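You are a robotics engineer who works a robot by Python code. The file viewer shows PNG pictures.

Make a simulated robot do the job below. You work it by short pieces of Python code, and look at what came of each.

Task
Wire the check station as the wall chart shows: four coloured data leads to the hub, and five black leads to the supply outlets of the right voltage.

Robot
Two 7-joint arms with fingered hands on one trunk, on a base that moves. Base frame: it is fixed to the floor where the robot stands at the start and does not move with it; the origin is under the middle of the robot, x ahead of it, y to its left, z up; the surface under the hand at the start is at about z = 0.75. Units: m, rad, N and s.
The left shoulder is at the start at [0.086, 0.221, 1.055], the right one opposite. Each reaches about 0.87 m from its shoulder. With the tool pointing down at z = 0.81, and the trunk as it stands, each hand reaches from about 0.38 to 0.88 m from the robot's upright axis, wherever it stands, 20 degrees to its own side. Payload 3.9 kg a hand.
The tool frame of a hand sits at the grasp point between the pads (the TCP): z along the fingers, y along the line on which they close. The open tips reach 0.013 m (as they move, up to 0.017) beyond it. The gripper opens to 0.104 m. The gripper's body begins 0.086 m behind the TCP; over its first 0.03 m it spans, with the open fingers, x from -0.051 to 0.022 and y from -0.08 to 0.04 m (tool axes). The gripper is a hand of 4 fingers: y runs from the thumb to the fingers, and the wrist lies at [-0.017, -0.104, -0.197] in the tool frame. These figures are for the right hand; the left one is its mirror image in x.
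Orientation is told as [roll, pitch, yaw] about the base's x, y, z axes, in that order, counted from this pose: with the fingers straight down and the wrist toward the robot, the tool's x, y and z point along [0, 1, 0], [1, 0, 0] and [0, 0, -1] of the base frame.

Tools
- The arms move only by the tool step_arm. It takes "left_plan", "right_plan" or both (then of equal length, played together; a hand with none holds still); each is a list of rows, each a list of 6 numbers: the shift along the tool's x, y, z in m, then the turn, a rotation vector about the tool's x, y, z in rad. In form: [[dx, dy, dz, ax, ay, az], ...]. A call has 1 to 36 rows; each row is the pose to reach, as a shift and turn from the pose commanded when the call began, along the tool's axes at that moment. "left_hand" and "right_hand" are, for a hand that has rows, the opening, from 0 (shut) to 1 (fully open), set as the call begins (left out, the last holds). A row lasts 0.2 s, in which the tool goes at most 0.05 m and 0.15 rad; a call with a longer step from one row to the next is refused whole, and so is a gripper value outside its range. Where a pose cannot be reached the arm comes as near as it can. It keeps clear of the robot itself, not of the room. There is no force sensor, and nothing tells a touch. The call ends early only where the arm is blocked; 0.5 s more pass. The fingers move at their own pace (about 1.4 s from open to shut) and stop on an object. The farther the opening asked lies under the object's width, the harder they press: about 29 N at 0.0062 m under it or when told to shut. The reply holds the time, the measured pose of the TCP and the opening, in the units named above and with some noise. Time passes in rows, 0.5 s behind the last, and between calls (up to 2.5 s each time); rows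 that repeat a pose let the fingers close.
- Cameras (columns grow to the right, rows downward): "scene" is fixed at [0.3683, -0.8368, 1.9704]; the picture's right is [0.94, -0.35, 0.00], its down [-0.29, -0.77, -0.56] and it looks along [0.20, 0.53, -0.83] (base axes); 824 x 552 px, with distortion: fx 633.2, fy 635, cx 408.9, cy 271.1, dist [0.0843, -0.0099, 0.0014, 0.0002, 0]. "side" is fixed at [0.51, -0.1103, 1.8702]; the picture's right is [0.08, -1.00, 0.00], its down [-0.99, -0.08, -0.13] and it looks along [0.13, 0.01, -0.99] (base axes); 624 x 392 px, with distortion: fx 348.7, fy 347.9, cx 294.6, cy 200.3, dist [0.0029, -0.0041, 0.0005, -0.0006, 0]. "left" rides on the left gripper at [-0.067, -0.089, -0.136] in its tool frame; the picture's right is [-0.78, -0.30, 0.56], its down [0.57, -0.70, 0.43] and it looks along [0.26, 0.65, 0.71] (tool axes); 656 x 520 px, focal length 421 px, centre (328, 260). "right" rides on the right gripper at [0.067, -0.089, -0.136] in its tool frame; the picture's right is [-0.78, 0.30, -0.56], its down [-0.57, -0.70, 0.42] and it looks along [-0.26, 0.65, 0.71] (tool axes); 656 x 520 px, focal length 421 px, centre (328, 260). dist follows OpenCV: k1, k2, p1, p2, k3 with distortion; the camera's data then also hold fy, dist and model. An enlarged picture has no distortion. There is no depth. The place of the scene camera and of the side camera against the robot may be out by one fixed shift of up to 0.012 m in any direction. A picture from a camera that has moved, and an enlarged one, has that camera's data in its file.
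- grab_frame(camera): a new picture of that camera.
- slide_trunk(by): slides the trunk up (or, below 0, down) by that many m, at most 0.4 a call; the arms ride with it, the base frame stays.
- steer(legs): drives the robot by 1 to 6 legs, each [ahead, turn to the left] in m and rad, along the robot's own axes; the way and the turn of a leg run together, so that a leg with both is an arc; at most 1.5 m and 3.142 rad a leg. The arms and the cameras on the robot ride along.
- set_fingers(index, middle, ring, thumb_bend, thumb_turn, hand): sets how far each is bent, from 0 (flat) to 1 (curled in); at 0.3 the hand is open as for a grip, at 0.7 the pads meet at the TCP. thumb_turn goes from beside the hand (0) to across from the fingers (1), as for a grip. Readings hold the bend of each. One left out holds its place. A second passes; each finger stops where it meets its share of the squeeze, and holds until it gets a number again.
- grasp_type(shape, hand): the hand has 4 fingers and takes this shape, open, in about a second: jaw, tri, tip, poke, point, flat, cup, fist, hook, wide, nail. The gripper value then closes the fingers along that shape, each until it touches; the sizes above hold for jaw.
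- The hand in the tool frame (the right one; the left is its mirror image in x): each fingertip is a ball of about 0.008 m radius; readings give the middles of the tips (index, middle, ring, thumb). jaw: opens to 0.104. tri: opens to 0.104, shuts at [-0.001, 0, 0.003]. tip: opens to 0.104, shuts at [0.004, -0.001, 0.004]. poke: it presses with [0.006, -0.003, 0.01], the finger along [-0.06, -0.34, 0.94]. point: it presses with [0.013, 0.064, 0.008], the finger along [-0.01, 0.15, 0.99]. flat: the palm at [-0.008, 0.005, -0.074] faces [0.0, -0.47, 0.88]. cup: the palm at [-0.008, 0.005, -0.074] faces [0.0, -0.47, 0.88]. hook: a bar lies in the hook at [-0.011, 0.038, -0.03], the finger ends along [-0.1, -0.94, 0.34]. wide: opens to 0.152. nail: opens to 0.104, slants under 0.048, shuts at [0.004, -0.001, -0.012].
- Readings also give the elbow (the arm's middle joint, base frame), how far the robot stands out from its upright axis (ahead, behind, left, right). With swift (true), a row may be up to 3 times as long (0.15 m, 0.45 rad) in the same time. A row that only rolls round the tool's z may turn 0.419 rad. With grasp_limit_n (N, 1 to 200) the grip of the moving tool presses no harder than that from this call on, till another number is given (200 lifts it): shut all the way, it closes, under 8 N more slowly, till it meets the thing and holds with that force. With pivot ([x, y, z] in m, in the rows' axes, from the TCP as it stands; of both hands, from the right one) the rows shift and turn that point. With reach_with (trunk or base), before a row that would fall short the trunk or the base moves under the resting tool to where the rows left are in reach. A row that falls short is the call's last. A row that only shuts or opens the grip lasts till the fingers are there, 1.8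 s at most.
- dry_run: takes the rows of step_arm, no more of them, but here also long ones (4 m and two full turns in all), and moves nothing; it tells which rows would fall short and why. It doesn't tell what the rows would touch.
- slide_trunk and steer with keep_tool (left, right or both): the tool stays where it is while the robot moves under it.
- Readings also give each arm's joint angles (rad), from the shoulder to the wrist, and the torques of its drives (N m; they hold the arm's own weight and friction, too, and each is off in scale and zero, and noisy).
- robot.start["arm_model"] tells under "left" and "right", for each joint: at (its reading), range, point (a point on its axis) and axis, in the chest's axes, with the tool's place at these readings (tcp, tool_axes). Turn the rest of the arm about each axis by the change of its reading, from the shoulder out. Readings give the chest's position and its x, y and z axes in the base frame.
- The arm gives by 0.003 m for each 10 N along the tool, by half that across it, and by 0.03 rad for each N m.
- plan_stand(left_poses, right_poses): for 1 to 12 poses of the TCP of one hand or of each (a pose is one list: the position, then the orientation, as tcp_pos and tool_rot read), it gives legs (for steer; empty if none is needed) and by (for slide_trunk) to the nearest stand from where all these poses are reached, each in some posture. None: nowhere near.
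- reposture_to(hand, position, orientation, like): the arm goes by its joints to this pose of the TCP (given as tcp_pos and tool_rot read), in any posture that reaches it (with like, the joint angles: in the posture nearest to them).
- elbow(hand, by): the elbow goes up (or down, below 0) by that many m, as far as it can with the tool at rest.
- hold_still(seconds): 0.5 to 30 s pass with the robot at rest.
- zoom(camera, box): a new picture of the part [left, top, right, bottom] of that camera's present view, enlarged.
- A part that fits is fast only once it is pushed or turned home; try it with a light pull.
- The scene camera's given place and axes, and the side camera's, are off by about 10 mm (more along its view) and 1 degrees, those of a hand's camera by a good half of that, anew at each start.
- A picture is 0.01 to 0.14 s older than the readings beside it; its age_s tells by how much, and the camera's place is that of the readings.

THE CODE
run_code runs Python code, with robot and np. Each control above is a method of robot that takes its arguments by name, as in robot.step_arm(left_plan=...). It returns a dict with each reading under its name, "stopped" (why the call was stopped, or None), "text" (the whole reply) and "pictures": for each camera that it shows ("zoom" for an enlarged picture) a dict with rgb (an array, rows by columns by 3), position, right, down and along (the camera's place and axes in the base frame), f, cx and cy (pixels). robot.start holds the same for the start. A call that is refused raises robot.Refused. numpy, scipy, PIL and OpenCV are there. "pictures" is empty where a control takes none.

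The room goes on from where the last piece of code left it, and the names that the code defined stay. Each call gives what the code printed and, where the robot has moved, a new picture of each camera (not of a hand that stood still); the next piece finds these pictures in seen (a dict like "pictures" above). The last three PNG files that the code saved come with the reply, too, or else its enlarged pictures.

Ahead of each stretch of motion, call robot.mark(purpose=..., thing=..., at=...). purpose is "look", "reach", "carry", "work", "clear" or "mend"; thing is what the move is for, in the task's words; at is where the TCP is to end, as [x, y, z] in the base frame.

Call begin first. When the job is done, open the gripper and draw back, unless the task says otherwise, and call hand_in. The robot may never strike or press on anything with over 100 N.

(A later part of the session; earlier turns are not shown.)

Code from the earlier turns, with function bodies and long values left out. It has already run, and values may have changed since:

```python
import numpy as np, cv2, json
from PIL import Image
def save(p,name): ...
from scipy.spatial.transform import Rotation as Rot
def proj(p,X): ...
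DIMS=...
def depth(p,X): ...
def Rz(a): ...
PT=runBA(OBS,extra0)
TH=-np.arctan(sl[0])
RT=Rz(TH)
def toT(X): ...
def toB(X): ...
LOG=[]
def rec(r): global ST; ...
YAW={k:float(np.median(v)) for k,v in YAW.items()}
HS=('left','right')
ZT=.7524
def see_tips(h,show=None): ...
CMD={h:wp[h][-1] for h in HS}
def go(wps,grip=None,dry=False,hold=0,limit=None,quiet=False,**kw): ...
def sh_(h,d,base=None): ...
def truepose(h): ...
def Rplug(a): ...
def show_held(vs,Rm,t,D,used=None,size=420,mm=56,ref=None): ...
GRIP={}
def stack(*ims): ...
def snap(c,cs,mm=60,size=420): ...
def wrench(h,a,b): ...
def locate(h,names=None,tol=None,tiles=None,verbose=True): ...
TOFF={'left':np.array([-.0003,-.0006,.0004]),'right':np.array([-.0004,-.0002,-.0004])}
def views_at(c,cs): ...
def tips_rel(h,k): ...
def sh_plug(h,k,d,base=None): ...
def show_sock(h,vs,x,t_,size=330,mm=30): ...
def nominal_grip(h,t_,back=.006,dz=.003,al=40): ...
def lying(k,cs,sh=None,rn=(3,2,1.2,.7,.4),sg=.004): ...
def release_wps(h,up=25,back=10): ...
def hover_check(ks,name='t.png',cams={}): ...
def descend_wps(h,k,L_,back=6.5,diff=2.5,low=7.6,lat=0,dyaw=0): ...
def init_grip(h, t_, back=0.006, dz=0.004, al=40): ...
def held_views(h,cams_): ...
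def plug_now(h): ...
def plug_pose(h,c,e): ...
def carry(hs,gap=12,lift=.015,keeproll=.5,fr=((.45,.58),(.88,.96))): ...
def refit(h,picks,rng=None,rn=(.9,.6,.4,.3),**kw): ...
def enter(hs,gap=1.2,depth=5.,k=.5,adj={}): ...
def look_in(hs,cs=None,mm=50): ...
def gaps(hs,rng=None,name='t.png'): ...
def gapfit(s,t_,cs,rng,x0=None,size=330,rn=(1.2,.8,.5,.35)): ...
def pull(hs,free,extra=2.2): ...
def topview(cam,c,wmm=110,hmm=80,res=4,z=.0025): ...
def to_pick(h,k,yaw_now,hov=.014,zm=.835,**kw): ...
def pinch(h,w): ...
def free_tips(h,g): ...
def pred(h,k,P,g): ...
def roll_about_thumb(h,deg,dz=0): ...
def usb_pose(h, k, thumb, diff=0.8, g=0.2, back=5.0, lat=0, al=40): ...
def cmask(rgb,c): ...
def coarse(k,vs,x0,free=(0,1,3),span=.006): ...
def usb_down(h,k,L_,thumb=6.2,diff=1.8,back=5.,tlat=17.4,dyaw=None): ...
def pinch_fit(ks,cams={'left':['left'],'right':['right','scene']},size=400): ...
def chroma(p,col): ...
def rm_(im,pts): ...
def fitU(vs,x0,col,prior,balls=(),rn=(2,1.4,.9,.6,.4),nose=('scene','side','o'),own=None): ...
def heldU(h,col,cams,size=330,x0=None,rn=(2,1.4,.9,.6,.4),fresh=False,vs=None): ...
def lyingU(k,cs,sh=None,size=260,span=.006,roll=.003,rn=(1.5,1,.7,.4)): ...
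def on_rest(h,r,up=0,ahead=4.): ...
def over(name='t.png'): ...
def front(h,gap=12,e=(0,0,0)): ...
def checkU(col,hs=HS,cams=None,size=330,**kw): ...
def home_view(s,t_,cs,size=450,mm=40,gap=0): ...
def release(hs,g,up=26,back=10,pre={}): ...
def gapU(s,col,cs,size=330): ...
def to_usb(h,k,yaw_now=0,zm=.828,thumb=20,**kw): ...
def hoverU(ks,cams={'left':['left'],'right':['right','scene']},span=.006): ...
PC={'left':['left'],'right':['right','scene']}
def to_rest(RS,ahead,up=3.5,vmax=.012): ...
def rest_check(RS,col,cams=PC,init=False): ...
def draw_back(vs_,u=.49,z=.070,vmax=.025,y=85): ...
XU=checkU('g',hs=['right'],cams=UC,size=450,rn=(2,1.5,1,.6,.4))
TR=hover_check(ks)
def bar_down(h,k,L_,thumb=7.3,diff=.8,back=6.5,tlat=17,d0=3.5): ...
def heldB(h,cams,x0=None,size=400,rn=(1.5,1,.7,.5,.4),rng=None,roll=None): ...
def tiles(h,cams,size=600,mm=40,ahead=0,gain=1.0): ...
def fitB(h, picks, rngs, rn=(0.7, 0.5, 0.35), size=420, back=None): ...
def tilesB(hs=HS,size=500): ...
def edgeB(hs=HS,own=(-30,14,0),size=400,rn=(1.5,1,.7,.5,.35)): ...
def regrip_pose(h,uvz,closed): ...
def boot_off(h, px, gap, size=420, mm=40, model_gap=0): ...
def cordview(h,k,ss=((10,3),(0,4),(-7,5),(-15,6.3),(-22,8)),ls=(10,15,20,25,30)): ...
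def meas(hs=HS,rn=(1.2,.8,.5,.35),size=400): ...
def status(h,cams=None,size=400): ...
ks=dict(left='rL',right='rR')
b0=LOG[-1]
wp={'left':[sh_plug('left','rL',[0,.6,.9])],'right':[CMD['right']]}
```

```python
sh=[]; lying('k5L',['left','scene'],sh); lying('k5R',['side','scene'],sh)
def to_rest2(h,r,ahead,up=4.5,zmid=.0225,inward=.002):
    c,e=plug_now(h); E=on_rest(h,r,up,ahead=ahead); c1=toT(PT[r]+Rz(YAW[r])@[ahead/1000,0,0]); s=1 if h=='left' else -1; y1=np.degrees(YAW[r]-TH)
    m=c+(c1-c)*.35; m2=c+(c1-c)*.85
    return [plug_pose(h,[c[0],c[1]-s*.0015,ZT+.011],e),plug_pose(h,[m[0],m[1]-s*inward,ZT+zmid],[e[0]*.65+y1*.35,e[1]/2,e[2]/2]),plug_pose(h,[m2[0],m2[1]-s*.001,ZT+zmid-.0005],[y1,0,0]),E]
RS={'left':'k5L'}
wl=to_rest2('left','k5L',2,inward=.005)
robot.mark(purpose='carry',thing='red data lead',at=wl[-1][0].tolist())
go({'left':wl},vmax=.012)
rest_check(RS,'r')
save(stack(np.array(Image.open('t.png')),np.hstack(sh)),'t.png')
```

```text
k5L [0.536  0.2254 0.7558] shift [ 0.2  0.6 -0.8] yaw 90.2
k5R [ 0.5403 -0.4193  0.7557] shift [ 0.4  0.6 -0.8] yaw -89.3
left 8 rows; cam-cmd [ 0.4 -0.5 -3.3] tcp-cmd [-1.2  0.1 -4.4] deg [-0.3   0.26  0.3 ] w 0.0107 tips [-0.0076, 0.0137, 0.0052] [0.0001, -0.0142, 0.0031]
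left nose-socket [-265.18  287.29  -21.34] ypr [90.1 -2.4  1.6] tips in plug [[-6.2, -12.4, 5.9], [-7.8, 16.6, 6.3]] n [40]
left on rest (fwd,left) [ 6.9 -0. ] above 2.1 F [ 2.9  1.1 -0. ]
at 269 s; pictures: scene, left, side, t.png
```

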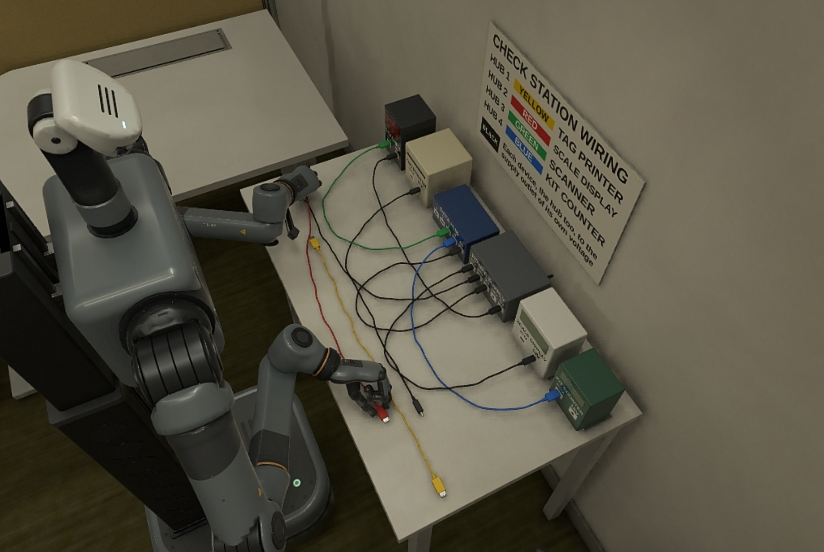

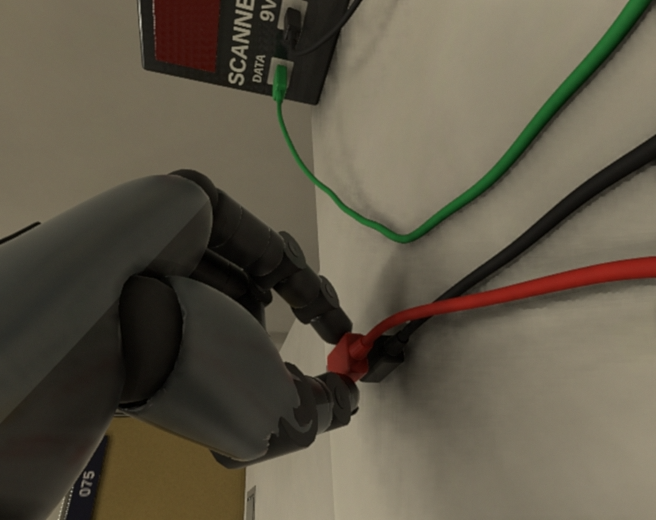

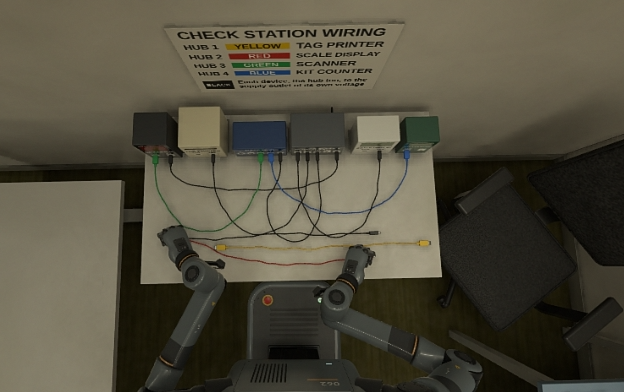

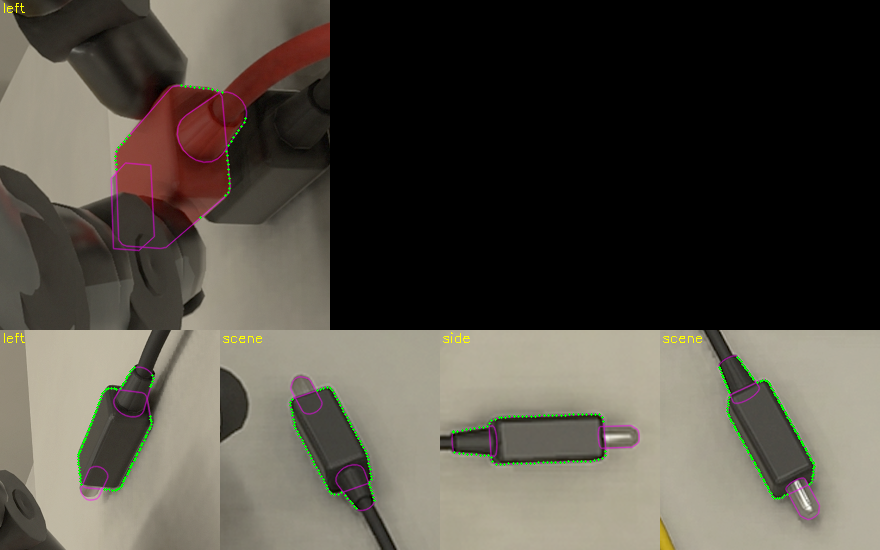

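```python
def rest_geo(h,r,col,cams,back=4.5,sb=1.2,size=420,flat=False):
    # held USB plug against its rest, with the plug kept centred between the tips as they are seen
    X,T=truepose(h); tp=np.array(see_tips(h))@T.T+X; mid=tp.mean(0); ax=(tp[0]-tp[1])*(1 if h=='right' else -1); ax/=np.linalg.norm(ax)
    x0=np.hstack([X+T@GRIP[h][1],Rot.from_matrix(RT.T@T@GRIP[h][0]).as_euler('ZYX')])
    if flat: x0[2]=ZT+.01555; x0[4:]=0
    vs=views_at(x0[:3].copy(),cams)
    def prior(x):
        Rm=Rplug(x[3:]); l=Rm.T@(mid-x[:3]); b=Rm.T@ax
        return np.repeat(np.array([(l[0]+back/1000)/(sb/1000),l[1]/.0005,(l[2]-.003)/.004,b[0]/.1,b[2]/.12,(x[4]-x0[4])/.2])*.2,3)
    x,used=fitU(vs,x0,col,prior,balls=list(tp)+[t-T[:,2]*.008 for t in tp],rn=(2,1.4,.9,.6,.4),own=h); Rm=Rplug(x[3:])
    GRIP[h]=(T.T@Rm,T.T@(x[:3]-X),'U'); XU[h]=x
    im=show_held(vs,Rm,x[:3],DIMS['U'],used,size=size,mm=56)
    if r:
        c=PT[r].copy(); c[2]=ZT+.0056; im2=show_held(vs,Rplug(np.array([YAW[r]-TH,0,0])),c,DIMS['B'],size=size,mm=56); im=np.maximum(im,im2)
        print(h,'on rest (fwd,left)',np.round(((x[:3]-PT[r])@Rz(YAW[r]))[:2]*1000,1),'above',round((x[2]-ZT)*1000-15.55,1))
    print('   ypr',np.round(np.degrees(x[3:]),1),'tips in plug',np.round((tp-x[:3])@Rm*1000,1).tolist(),'F',np.round(wrench(h,b0,LOG[-1])[0],1))
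    return im
save(rest_geo('left','k5L','r',['left'],size=600),'t.png')
```

```text
left tips seen [-0.0077  0.0147  0.0046] [ 0.0001 -0.0144  0.0032] read [-0.0076  0.0137  0.0052] [ 0.0001 -0.0142  0.0031]
left on rest (fwd,left) [4.5 1. ] above 2.9
   ypr [89.6 -1.2 -0.8] tips in plug [[-4.0, -15.1, 5.5], [-5.5, 14.9, 6.5]] F [ 2.9  1.1 -0. ]
at 269 s; pictures: t.png
```

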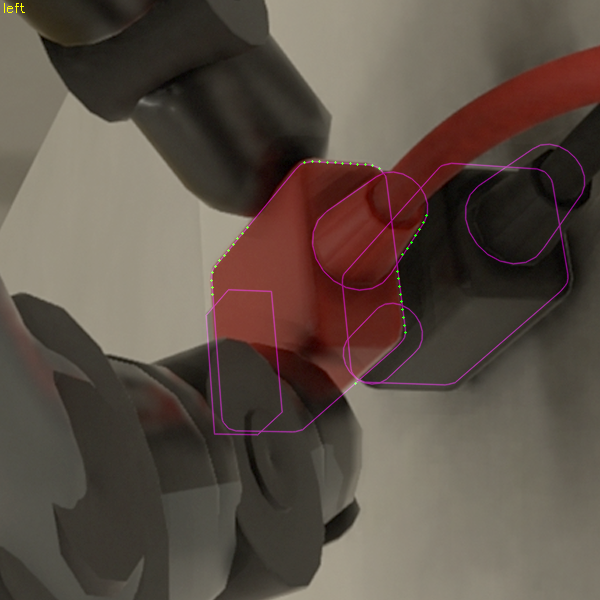

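```python
w1=sh_plug('left','k5L',[0,-.5,-4.6]); w2=sh_plug('left','k5L',[0,0,-4.8],w1)
robot.mark(purpose='reach',thing='red data lead',at=w2[0].tolist())
go({'left':[w1]},vmax=.003,ease=False)
locate('left',verbose=False); a=rest_geo('left','k5L','r',['left'],size=500)
ok=(XU['left'][2]-ZT)*1000-15.55<1.2
if ok:
    go({'left':[w2]},vmax=.002,ease=False,limit=2)
    locate('left',verbose=False); a=np.hstack([a,rest_geo('left','k5L','r',['left'],size=500,flat=True)])
save(a,'t.png')
```

```text
left 2 rows; cam-cmd [ 0.  -0.9 -3.5] tcp-cmd [-0.2 -0.8 -5.4] deg [-0.34  0.13  0.25] w 0.0108 tips [-0.0076, 0.0137, 0.0052] [0.0001, -0.0142, 0.0031]
left tips seen [-0.0077  0.0147  0.0046] [ 0.0003 -0.0143  0.0031] read [-0.0076  0.0137  0.0052] [ 0.0001 -0.0142  0.0031]
left on rest (fwd,left) [3.6 0.3] above -0.3
   ypr [89.2 -0.4  1.8] tips in plug [[-3.6, -15.1, 5.3], [-5.3, 15.0, 5.1]] F [ 2.3  0.5 -1.4]
left 3 rows; cam-cmd [-0.2  0.5 -3.3] tcp-cmd [ 1.  -0.1 -4.9] deg [-0.26  0.24  0.32] w 0.0106 tips [-0.0074, 0.0117, 0.0045] [0.0003, -0.0111, 0.0033]
left tips seen [-0.0095  0.0111  0.0058] [-0.0001 -0.0118  0.0039] read [-0.0074  0.0117  0.0045] [ 0.0003 -0.0111  0.0033]
left on rest (fwd,left) [ 4.1 -0.2] above 0.1
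   ypr [88.6 -0.7  2.2] tips in plug [[-4.6, -12.4, -3.5], [-4.4, 12.4, -1.4]] F [ 2.5  0.6 -1. ]
at 270 s; pictures: scene, left, side, t.png
```

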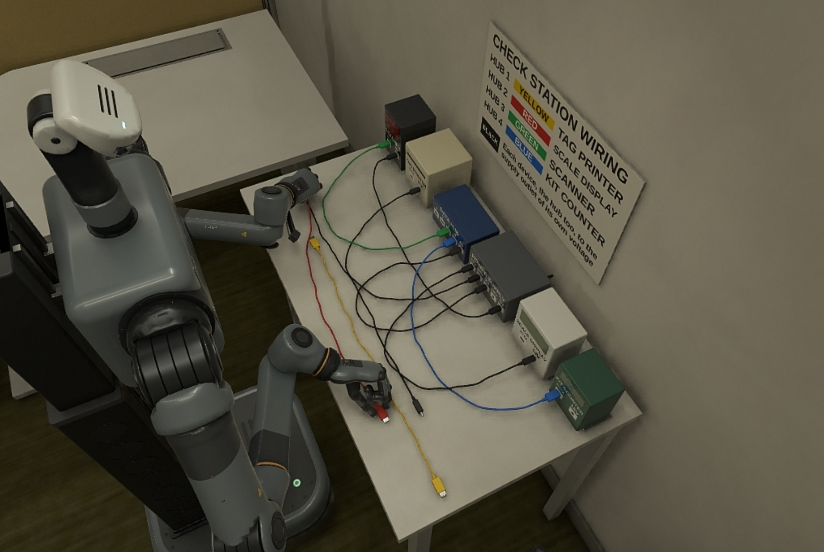

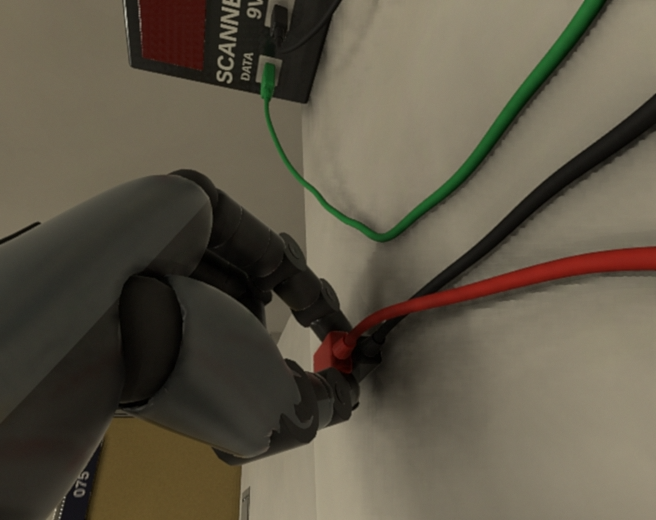

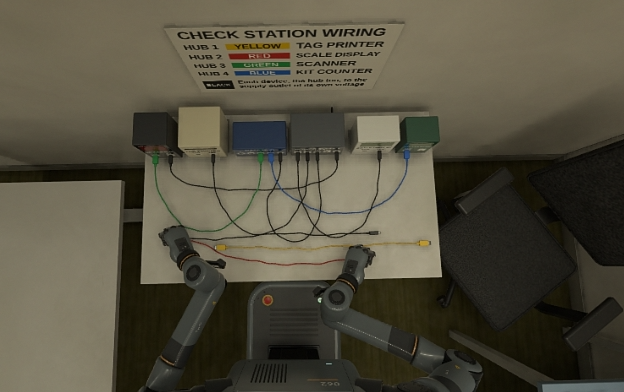

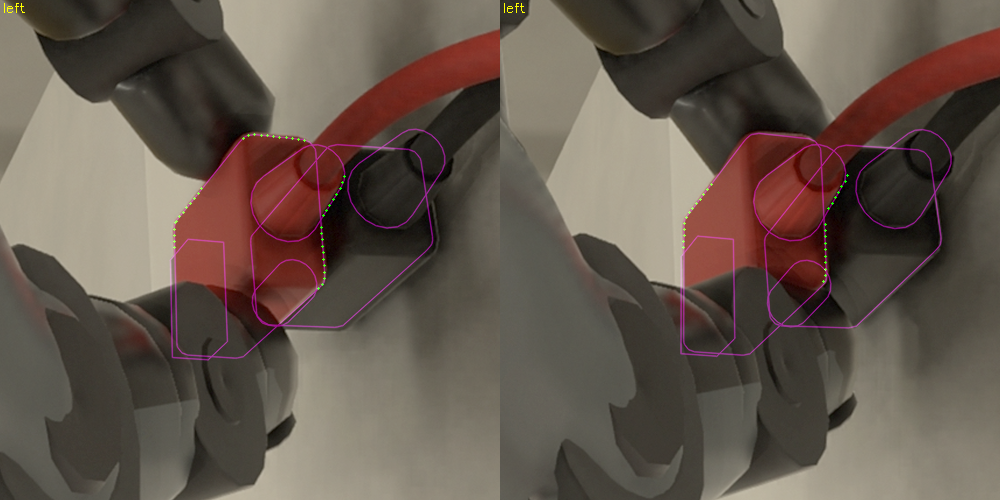

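```python
for r in LOG:
    if 130<r['clock']<200 or r['clock']>264:
        t=np.array(r['left_fingertips'])*1000; u=np.array(r['right_fingertips'])*1000
        print(r['clock'],'L',r['left_width'],t[0],t[3],round(np.linalg.norm(t[0]-t[3]),1),'R',r['right_width'],u[0],u[3],round(np.linalg.norm(u[0]-u[3]),1))
X,T=truepose('left'); tp=(np.array(ST['left_fingertips'])[[0,3]]+TOFF['left'])@T.T+X; x=XU['left']; print(np.round((tp-x[:3])@Rplug(x[3:])*1000,1))
save(snap(x[:3],['left','side','scene'],mm=60,size=500),'t.png')
```

```text
130.7 L 0.0249 [-8.3 19.2  4.5] [  0.1 -19.9   1.8] 40.1 R 0.0126 [ 8.1 14.3  4.8] [ -0.8 -13.    2.8] 28.8
132.7 L 0.0224 [-8.3 19.2  4.5] [  0.9 -20.3   3.4] 40.6 R 0.0113 [ 8.2 13.5  4.1] [ -0.8 -13.2   3.2] 28.2
133.8 L 0.0237 [-8.3 19.2  4.5] [ -0.5 -19.9   2.8] 39.9 R 0.0121 [ 7.8 12.3  3.5] [ -2.1 -11.1   2.2] 25.4
135.1 L 0.0149 [-8.  14.9  2.8] [  0.4 -12.7   1.9] 28.9 R 0.0121 [ 7.8 12.3  3.5] [ -2.1 -11.1   2.2] 25.4
138.4 L 0.0136 [-7.1 14.4  4.4] [  0.1 -15.5   3.1] 30.8 R 0.0112 [ 8.5 11.5  3.3] [ -2.1 -11.1   2.2] 25.0
139.3 L 0.0135 [-7.1 14.4  4.4] [  0.1 -15.5   3.1] 30.8 R 0.0112 [ 8.5 11.5  3.3] [ -0.5 -10.3   2.1] 23.6
140.4 L 0.0147 [-7.1 14.4  4.4] [  0.1 -15.5   3.1] 30.8 R 0.0112 [ 8.5 11.5  3.3] [ -0.5 -10.3   2.1] 23.6
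141.5 L 0.0122 [-7.9 13.1  3.9] [  0.5 -13.    3.1] 27.4 R 0.0112 [ 8.5 11.5  3.3] [ -0.5 -10.3   2.1] 23.6
143.2 L 0.0143 [-8.2 12.9  2.7] [ -0.5 -13.8   2.7] 27.8 R 0.0112 [ 8.  12.6  3.8] [ -0.5 -10.3   2.1] 24.5
147.8 L 0.0123 [-8.6 11.8  3. ] [ -0.5 -13.8   2.7] 26.9 R 0.0104 [ 8.3 11.6  4.5] [  0.5 -11.9   3.4] 24.8
149.0 L 0.0113 [-7.6 13.4  3.9] [ -1.4 -13.8   3. ] 27.9 R 0.0099 [ 8.1 10.9  3.9] [ -0.8 -11.8   3.9] 24.4
150.1 L 0.0107 [-7.6 13.4  3.9] [  1.4 -12.    3.7] 26.9 R 0.0104 [ 8.7 11.2  2.7] [ -0.8 -11.8   3.9] 24.9
152.2 L 0.0097 [-7.6 13.4  3.9] [  1.4 -12.9   2.8] 27.8 R 0.0102 [8.7 8.9 2.1] [ -3.7 -12.    2.2] 24.3
154.0 L 0.0098 [-7.6 13.4  3.9] [  1.4 -12.9   2.8] 27.8 R 0.0098 [7.8 9.4 3.3] [ -0.7 -12.1   2.8] 23.1
155.1 L 0.0098 [-7.6 13.4  3.9] [  1.4 -12.9   2.8] 27.8 R 0.0093 [8.  9.3 2.7] [ -1.9 -12.5   1.8] 24.0
156.0 L 0.0107 [-7.6 13.4  3.9] [  2.  -13.8   2.2] 28.9 R 0.0093 [8.  9.3 2.7] [ -1.4 -10.8   1.3] 22.2
157.1 L 0.0107 [-8.2 10.6  3. ] [  2.3 -12.5   2.1] 25.4 R 0.0092 [8.  9.3 2.7] [ -2.9 -10.6   2.2] 22.7
159.1 L 0.0094 [-8.  11.7  3.9] [  2.7 -11.2   1.8] 25.4 R 0.0091 [8.  9.3 2.7] [-2.2 -9.6  2.3] 21.5
161.3 L 0.0222 [-7.9 16.6  3.8] [  1.1 -19.7   1.7] 37.5 R 0.0204 [ 8.1 16.8  5. ] [ -1.3 -18.4   1.8] 36.6
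165.7 L 0.0222 [-7.9 16.6  3.8] [  1.1 -19.7   1.7] 37.5 R 0.0204 [ 8.1 16.8  5. ] [ -1.3 -18.4   1.8] 36.6
166.7 L 0.0205 [-8.  18.8  3.5] [  1.2 -17.9   2.9] 37.8 R 0.0196 [ 8.1 16.8  5. ] [ -1.8 -18.2   2.4] 36.5
168.0 L 0.01 [-7.7 12.5  5.1] [  0.8 -13.8   3. ] 27.7 R 0.0124 [ 7.7 12.6  4.4] [ -2.  -15.3   2.6] 29.6
170.7 L 0.0091 [-6.7  6.6  2.7] [  0.2 -10.1   2.2] 18.1 R 0.0115 [ 7.7 12.6  4.4] [ -2.  -15.3   2.6] 29.6
171.6 L 0.021 [-7.9 17.9  3.9] [ -0.3 -20.3   3.4] 39.0 R 0.0119 [ 7.7 12.6  4.4] [ -2.  -15.3   2.6] 29.6
172.7 L 0.0211 [-7.9 17.9  3.9] [ -0.3 -20.3   3.4] 39.0 R 0.0103 [ 7.7 10.6  3.7] [ -2.  -15.3   2.6] 27.7
174.6 L 0.0102 [-8.2 12.1  3.6] [  2.8 -12.7   2.2] 27.2 R 0.0074 [ 8.  10.1  3.7] [ -3.1 -13.    3. ] 25.6
176.5 L 0.0097 [-8.2 12.1  3.6] [ -1.3 -14.5   2.8] 27.5 R 0.0096 [7.6 9.8 3.9] [ -2.4 -14.1   2.1] 26.0
180.8 L 0.0099 [-8.2 12.1  3.6] [  0.8 -12.8   2.6] 26.5 R 0.0083 [8.4 9.6 3.8] [ -1.9 -13.    1.8] 24.9
182.1 L 0.0099 [-8.2 12.1  3.6] [  0.8 -12.8   2.6] 26.5 R 0.0112 [8.4 9.6 3.8] [ -1.  -13.1   2.8] 24.6
183.4 L 0.01 [-8.2 12.1  3.6] [ -1.  -13.9   3. ] 27.0 R 0.0083 [8.4 9.6 3.8] [ -1.  -13.1   2.8] 24.6
184.5 L 0.0104 [-8.2 12.1  3.6] [ -2.8 -13.8   3.3] 26.5 R 0.0085 [7.4 8.7 3. ] [ -3.5 -14.    2.8] 25.2
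186.3 L 0.0106 [-8.2 12.1  3.6] [  0.  -13.7   3. ] 27.1 R 0.0084 [8.  9.3 3.9] [ -1.6 -13.8   3.3] 25.0
187.4 L 0.0103 [-8.2 12.1  3.6] [  2.3 -13.9   1.9] 28.1 R 0.0086 [8.  9.3 3.9] [ -2.  -12.7   3.4] 24.2
188.7 L 0.0102 [-8.2 12.1  3.6] [  2.1 -14.2   2.1] 28.3 R 0.008 [8.  9.3 3.9] [ -1.1 -13.9   3. ] 24.9
191.1 L 0.0206 [-7.3 17.8  3.8] [ -0.2 -18.5   2.9] 37.0 R 0.008 [8.4 9.  3.9] [ -1.  -13.5   2.7] 24.4
192.4 L 0.0206 [-7.3 17.8  3.8] [ -0.2 -18.5   2.9] 37.0 R 0.0081 [8.4 9.  3.9] [ -2.9 -12.5   2.6] 24.3
194.5 L 0.0206 [-7.3 17.8  3.8] [ -0.2 -18.5   2.9] 37.0 R 0.0196 [ 7.6 16.5  3.7] [ -1.3 -17.6   1.5] 35.3
199.4 L 0.0194 [-8.  17.5  4.4] [  0.1 -18.4   3.4] 36.8 R 0.0203 [ 7.6 16.5  3.7] [ -1.4 -18.4   1.6] 36.1
264.4 L 0.0207 [-7.9 16.8  3.7] [ -0.2 -18.7   3.2] 36.3 R 0.022 [ 8.5 17.7  4.4] [ -0.1 -18.4   3.1] 37.1
265.2 L 0.0207 [-7.9 16.8  3.7] [  1.4 -19.5   3. ] 37.5 R 0.0223 [ 8.5 17.7  4.4] [ -1.2 -19.2   3. ] 38.2
266.5 L 0.0126 [-8.9 14.7  4.1] [  1.1 -13.1   3.2] 29.6 R 0.0149 [ 8.  14.4  4.7] [  0.  -14.4   2. ] 30.0
268.5 L 0.0107 [-7.6 13.7  5.2] [  0.1 -14.2   3.1] 29.0 R 0.0142 [ 8.  14.4  4.7] [  0.  -14.4   2. ] 30.0
269.3 L 0.0108 [-7.6 13.7  5.2] [  0.1 -14.2   3.1] 29.0 R 0.0142 [ 8.  14.4  4.7] [  0.  -14.4   2. ] 30.0
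270.4 L 0.0106 [-7.4 11.7  4.5] [  0.3 -11.1   3.3] 24.1 R 0.0142 [ 8.  14.4  4.7] [  0.  -14.4   2. ] 30.0
[[ -3.8 -11.8  -1.7]
 [ -4.4  12.3  -1.2]]
at 270 s; pictures: t.png
```

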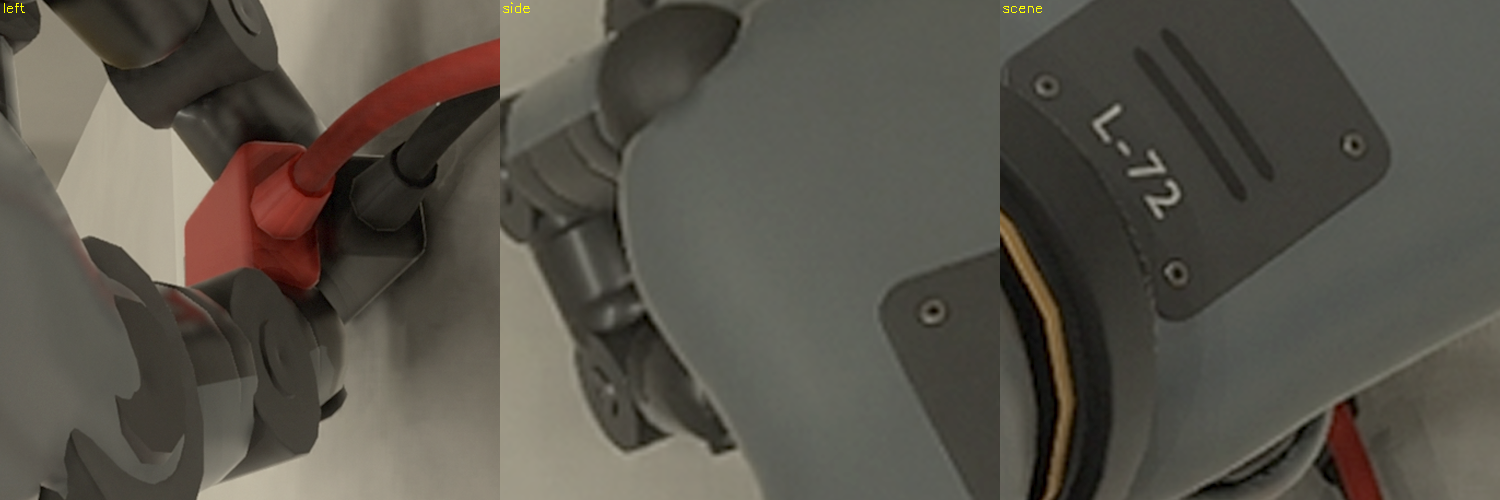

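```python
def draw_balls(h,c,size=800,mm=50,extra=[]):
    X,T=truepose(h); tp=(np.array(ST[h+'_fingertips'])[[0,3]]+TOFF[h])@T.T+X
    vs=views_at(c,[h]); x=XU[h]; im=show_held(vs,Rplug(x[3:]),x[:3],DIMS['U'],size=size,mm=mm); p=vs[0]; M=p['_M']
    for t in tp:
        q=proj(p,t)[0]*M[0,0]+M[:,2]; r=.008*p['f']/depth(p,t)[0]*M[0,0]; cv2.circle(im,(int(q[0]),int(q[1])),int(r),(0,255,255),1,cv2.LINE_AA); cv2.circle(im,(int(q[0]),int(q[1])),3,(0,255,255),-1)
    return im
save(draw_balls('left',XU['left'][:3],size=900),'t.png'); print(TOFF, ST['left_bend'], [ (r['clock'],r['left_bend'],r['left_width']) for r in LOG[-5:]])
print([ (r['clock'],r['left_bend'],r['left_width']) for r in LOG if 168<=r['clock']<180 or 138<r['clock']<148])
```

```text
{'left': array([-0.0003, -0.0006,  0.0004]), 'right': array([-0.0004, -0.0002, -0.0004])} [0.67, 0.96, 0.98, 0.66, 1.0] [(265.2, [0.63, 0.93, 0.95, 0.63, 1.0], 0.0207), (266.5, [0.64, 0.97, 0.99, 0.66, 1.0], 0.0126), (268.5, [0.65, 0.97, 0.99, 0.66, 1.0], 0.0107), (269.3, [0.65, 0.97, 0.99, 0.66, 1.0], 0.0108), (270.4, [0.67, 0.96, 0.98, 0.66, 1.0], 0.0106)]
[(138.4, [0.65, 0.98, 0.99, 0.66, 1.0], 0.0136), (139.3, [0.65, 0.98, 0.99, 0.66, 1.0], 0.0135), (140.4, [0.65, 0.97, 0.98, 0.65, 1.0], 0.0147), (141.5, [0.66, 1.0, 1.0, 0.66, 1.0], 0.0122), (143.2, [0.67, 1.0, 1.0, 0.66, 1.0], 0.0143), (147.8, [0.67, 1.0, 1.0, 0.66, 1.0], 0.0123), (168.0, [0.65, 0.97, 0.99, 0.66, 1.0], 0.01), (170.7, [0.71, 0.97, 0.99, 0.66, 1.0], 0.0091), (171.6, [0.62, 0.93, 0.95, 0.62, 1.0], 0.021), (172.7, [0.62, 0.93, 0.95, 0.62, 1.0], 0.0211), (174.6, [0.68, 1.0, 1.0, 0.66, 1.0], 0.0102), (176.5, [0.67, 1.0, 1.0, 0.66, 1.0], 0.0097)]
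at 270 s; pictures: t.png
```

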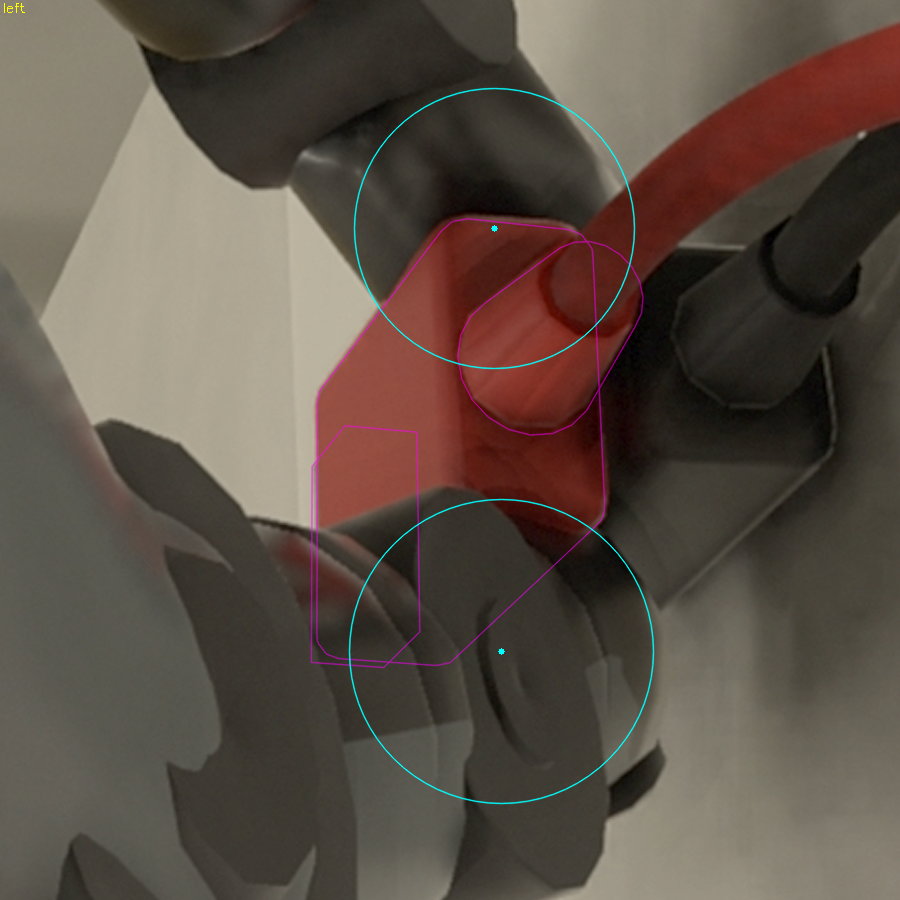

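```python
robot.mark(purpose='reach',thing='red data lead',at=CMD['left'][0].tolist())
go({'left':[sh_('left',[0,0,.8])]},limit=22,hold=1)
w=sh_('left',[0,-2,10]); robot.mark(purpose='carry',thing='red data lead',at=w[0].tolist())
go({'left':[w]},vmax=.005,ease=False)
locate('left',verbose=False); a=rest_geo('left','k5L','r',['left'],size=600)
save(np.hstack([a,rest_geo('right',None,'r',['right','scene'],size=300).reshape(300,2,300,3).transpose(1,0,2,3).reshape(600,300,3)]),'t.png')
```

```text
left 2 rows; cam-cmd [-1.1 -0.1 -4.8] tcp-cmd [-0.3 -0.9 -6.3] deg [-0.3   0.26  0.23] w 0.0094 tips [-0.0083, 0.0113, 0.0027] [0.0024, -0.0101, 0.0013]
left 3 rows; cam-cmd [-0.3 -0.6 -3.8] tcp-cmd [ 0.2 -0.9 -5.8] deg [-0.35  0.17  0.27] w 0.0094 tips [-0.0083, 0.0113, 0.0027] [0.0004, -0.0105, 0.0023]
left tips seen [-0.0079  0.0112  0.0026] [ 0.0007 -0.0115  0.0027] read [-0.0083  0.0113  0.0027] [ 0.0004 -0.0105  0.0023]
left on rest (fwd,left) [ 0.8 -0.2] above 11.2
   ypr [84.3  0.3  4.9] tips in plug [[-4.3, -12.1, -0.5], [-5.1, 12.1, -1.5]] F [2.3 1.3 0.1]
right tips seen [0.0079 0.0135 0.0054] [ 0.     -0.015   0.0023] read [0.008  0.0144 0.0047] [ 0.     -0.0144  0.002 ]
   ypr [-80.9   2.1   0.8] tips in plug [[-5.4, 14.6, 2.6], [-8.8, -14.7, 5.9]] F [-0.8  0.2 -5.4]
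at 272 s; pictures: scene, left, side, t.png
```

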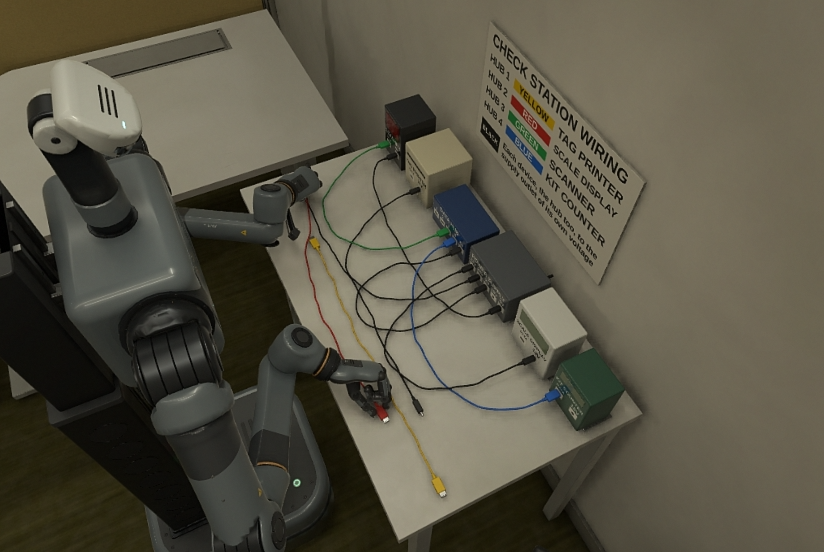

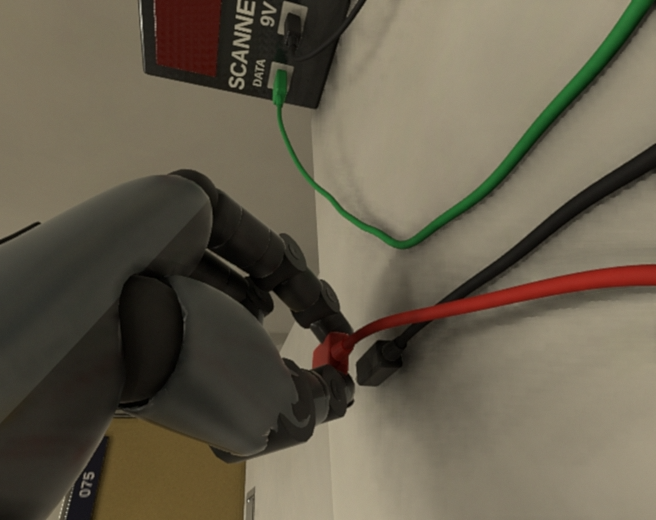

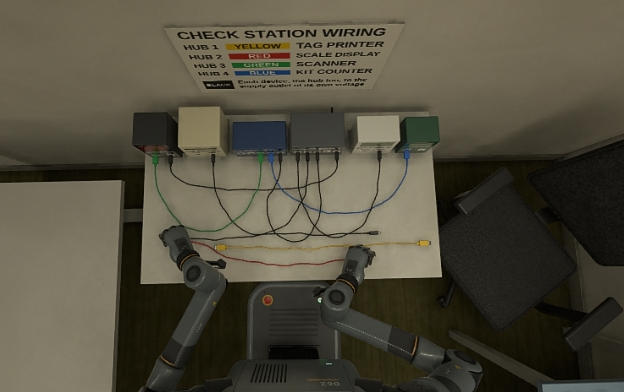

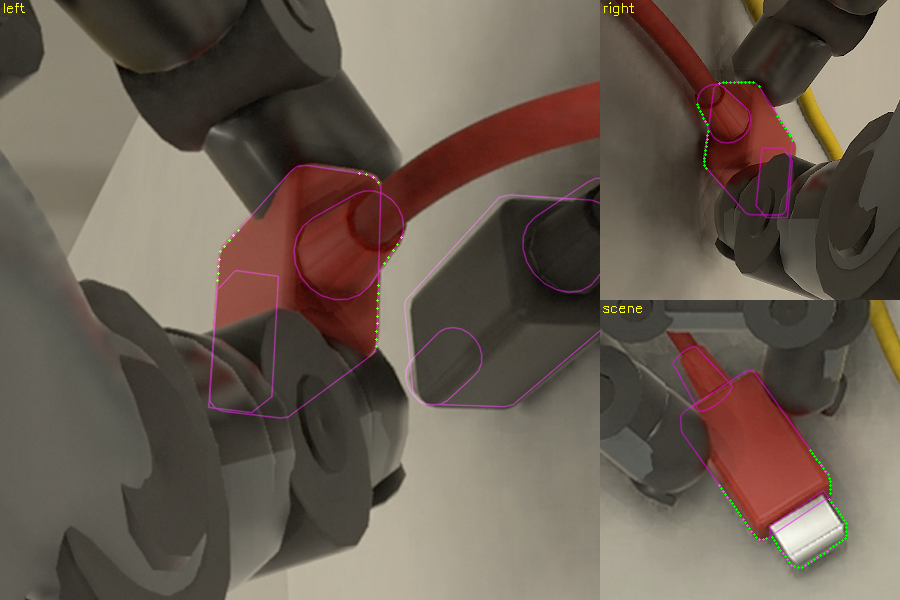

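```python
wr=to_rest2('right','k5R',4,inward=.004)
cl,el=plug_now('left')
wl=[plug_pose('left',c,np.array(e,float)) for c,e in (([cl[0]+.001,cl[1]-.010,ZT+.036],[84,0,4]),([.544,.192,ZT+.050],[80,0,3]),([.553,.172,ZT+.058],[76,0,3]),([.556,.168,ZT+.060],[75,0,3]))]
robot.mark(purpose='carry',thing='red data lead',at=wr[-1][0].tolist())
go({'left':wl,'right':wr},vmax=.012)
for h in HS: locate(h,verbose=False)
save(rest_geo('right','k5R','r',['right','scene'],back=7,size=600),'t.png')
```

```text
left 10 rows; cam-cmd [-0.9 -1.  -3.3] tcp-cmd [-0.7 -0.9 -4.8] deg [-0.3   0.02  0.37] w 0.0094 tips [-0.0083, 0.0113, 0.0027] [0.0004, -0.0105, 0.0023]
right 10 rows; cam-cmd [-0.4 -1.3  0.7] tcp-cmd [ 0.5 -0.8 -0.5] deg [-0.08 -0.24  0.13] w 0.0002 tips [0.0073, 0.0034, 0.0032] [-0.0017, -0.007, 0.0036]
right tips seen [0.0056 0.0018 0.0036] [-0.0019 -0.0087  0.0045] read [0.0073 0.0034 0.0032] [-0.0017 -0.007   0.0036]
right on rest (fwd,left) [ 5.7 -2.1] above 8.5
   ypr [-75.6  -1.3 -11.8] tips in plug [[-6.8, 6.5, 1.4], [-6.4, -6.5, 1.4]] F [ 2.9 -1.   0.3]
at 277 s; pictures: scene, right, left, side, t.png
```

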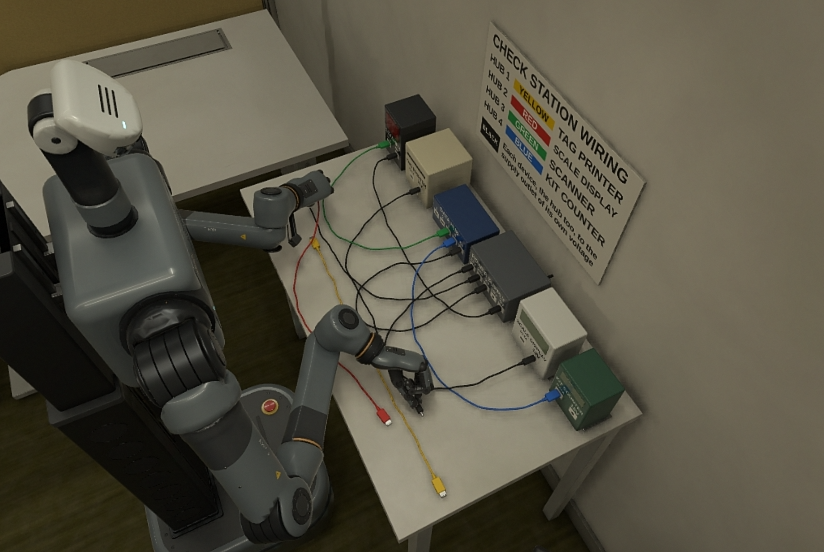

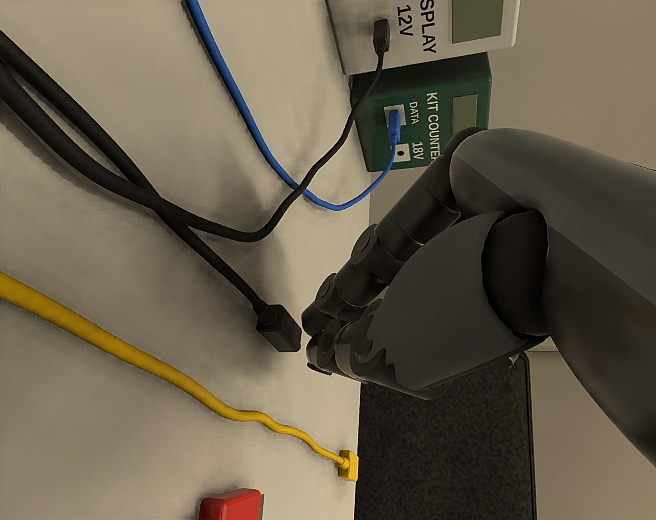

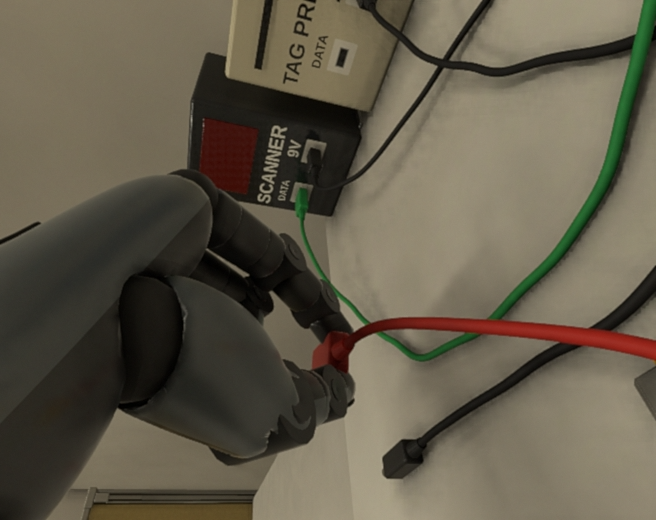

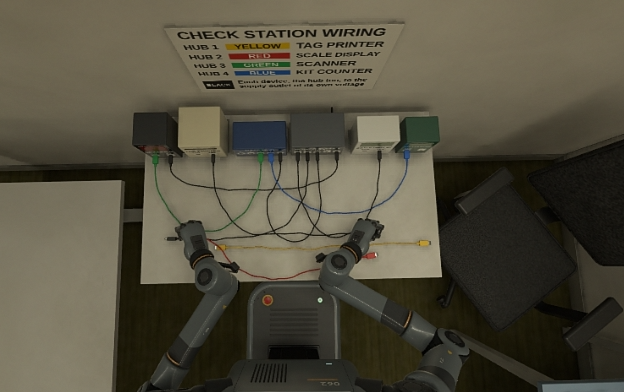

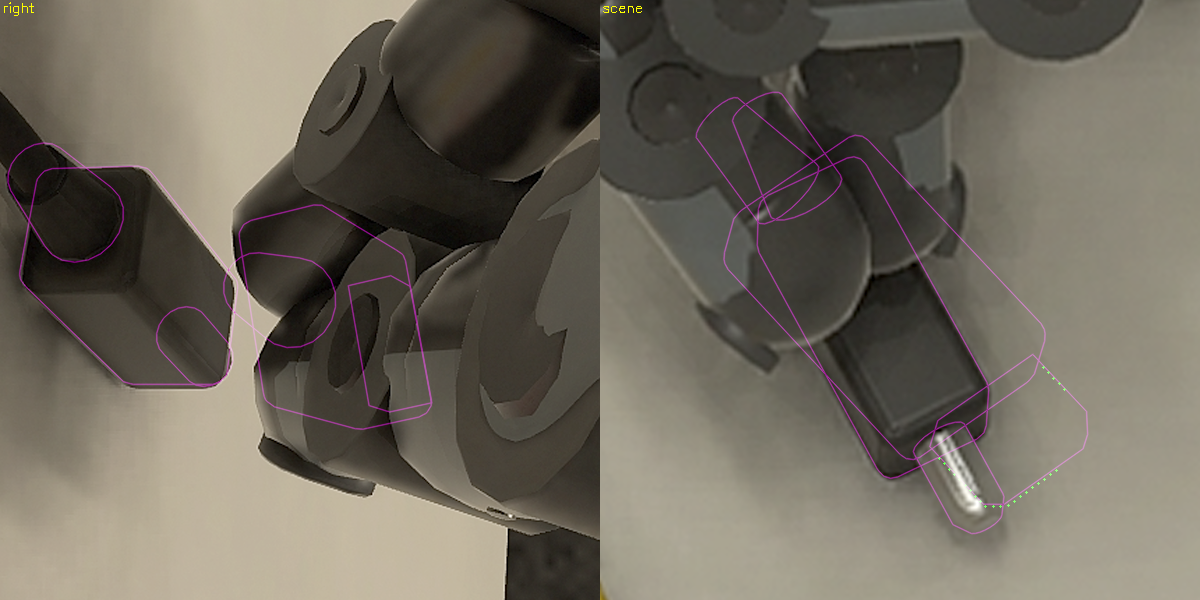

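```python
PT['rR']=toB(np.array([.470,-.408,.7553])); YAW['rR']=TH+np.radians(-78)
sh=[]; lyingU('rR',['side','scene'],sh,330,span=.012); 
t=topview('side',PT['rR']+toB([0,.15,0]),400,160,res=3)
save(stack(np.hstack(sh),t),'t.png')
```

```text
rR [ 0.4689 -0.4063  0.7548] shift [-1.1  1.7 -0.5] ypr [-80.2   0.    0. ] n [104, 158]
at 281 s; pictures: t.png
```

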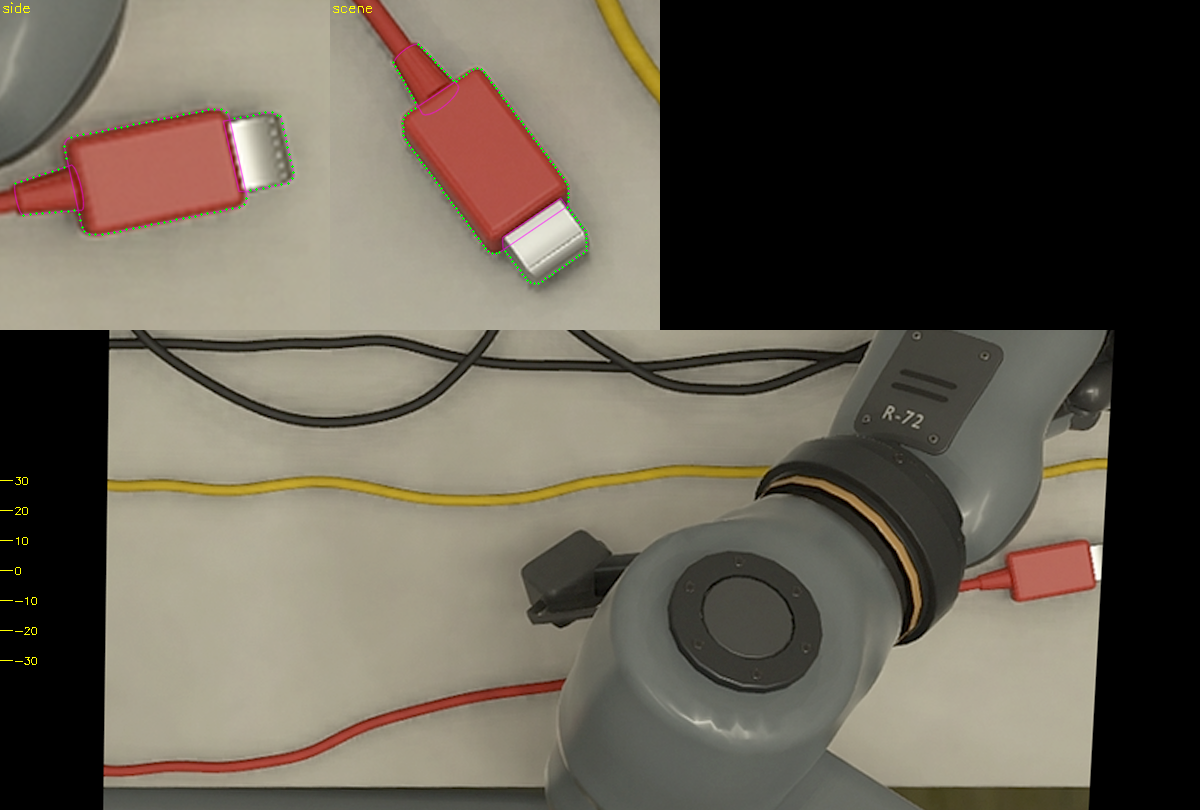

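```python
E=usb_pose('right','rR',19,diff=1.2,back=5.5); X0,T0=CMD['right']
mid=((X0+E[0])/2+[0,0,.006],Rot.from_rotvec(Rot.from_matrix(E[1]@T0.T).as_rotvec()/2).as_matrix()@T0)
robot.mark(purpose='mend',thing='red data lead',at=E[0].tolist())
go({'right':[mid,E]},grip={'right':.2},vmax=.02); b0=LOG[-1]
hoverU({'right':'rR'},span=0)
```

```text
right 5 rows; cam-cmd [-1.   1.  -2.4] tcp-cmd [-0.4  0.9 -1.8] deg [-0.11 -0.38  0.03] w 0.0206 tips [0.0077, 0.0175, 0.004] [-0.0001, -0.0183, 0.0035]
right located sdD:24/0.05 kcD:36/0.02 shift [ 0.32  0.   -0.35] mrad [-0.  -0.5 -0.9]
rR [ 0.4686 -0.4066  0.7551] shift [-0.3 -0.3 -0.3] ypr [-78.7   0.    0. ] n [53, 87]
right tips seen [0.0074 0.0177 0.0038] [-0.0005 -0.0197  0.0041] read [0.0077 0.0175 0.004 ] [-0.0001 -0.0183  0.0035]
right tips (fwd,left,height) [[-5.4, 18.3, 18.2], [-7.4, -19.8, 15.7]] mid [-6.4 -0.7 17. ] true-cmd [-0.6  1.  -2.8]
at 282 s; pictures: scene, right, side, t.png
```

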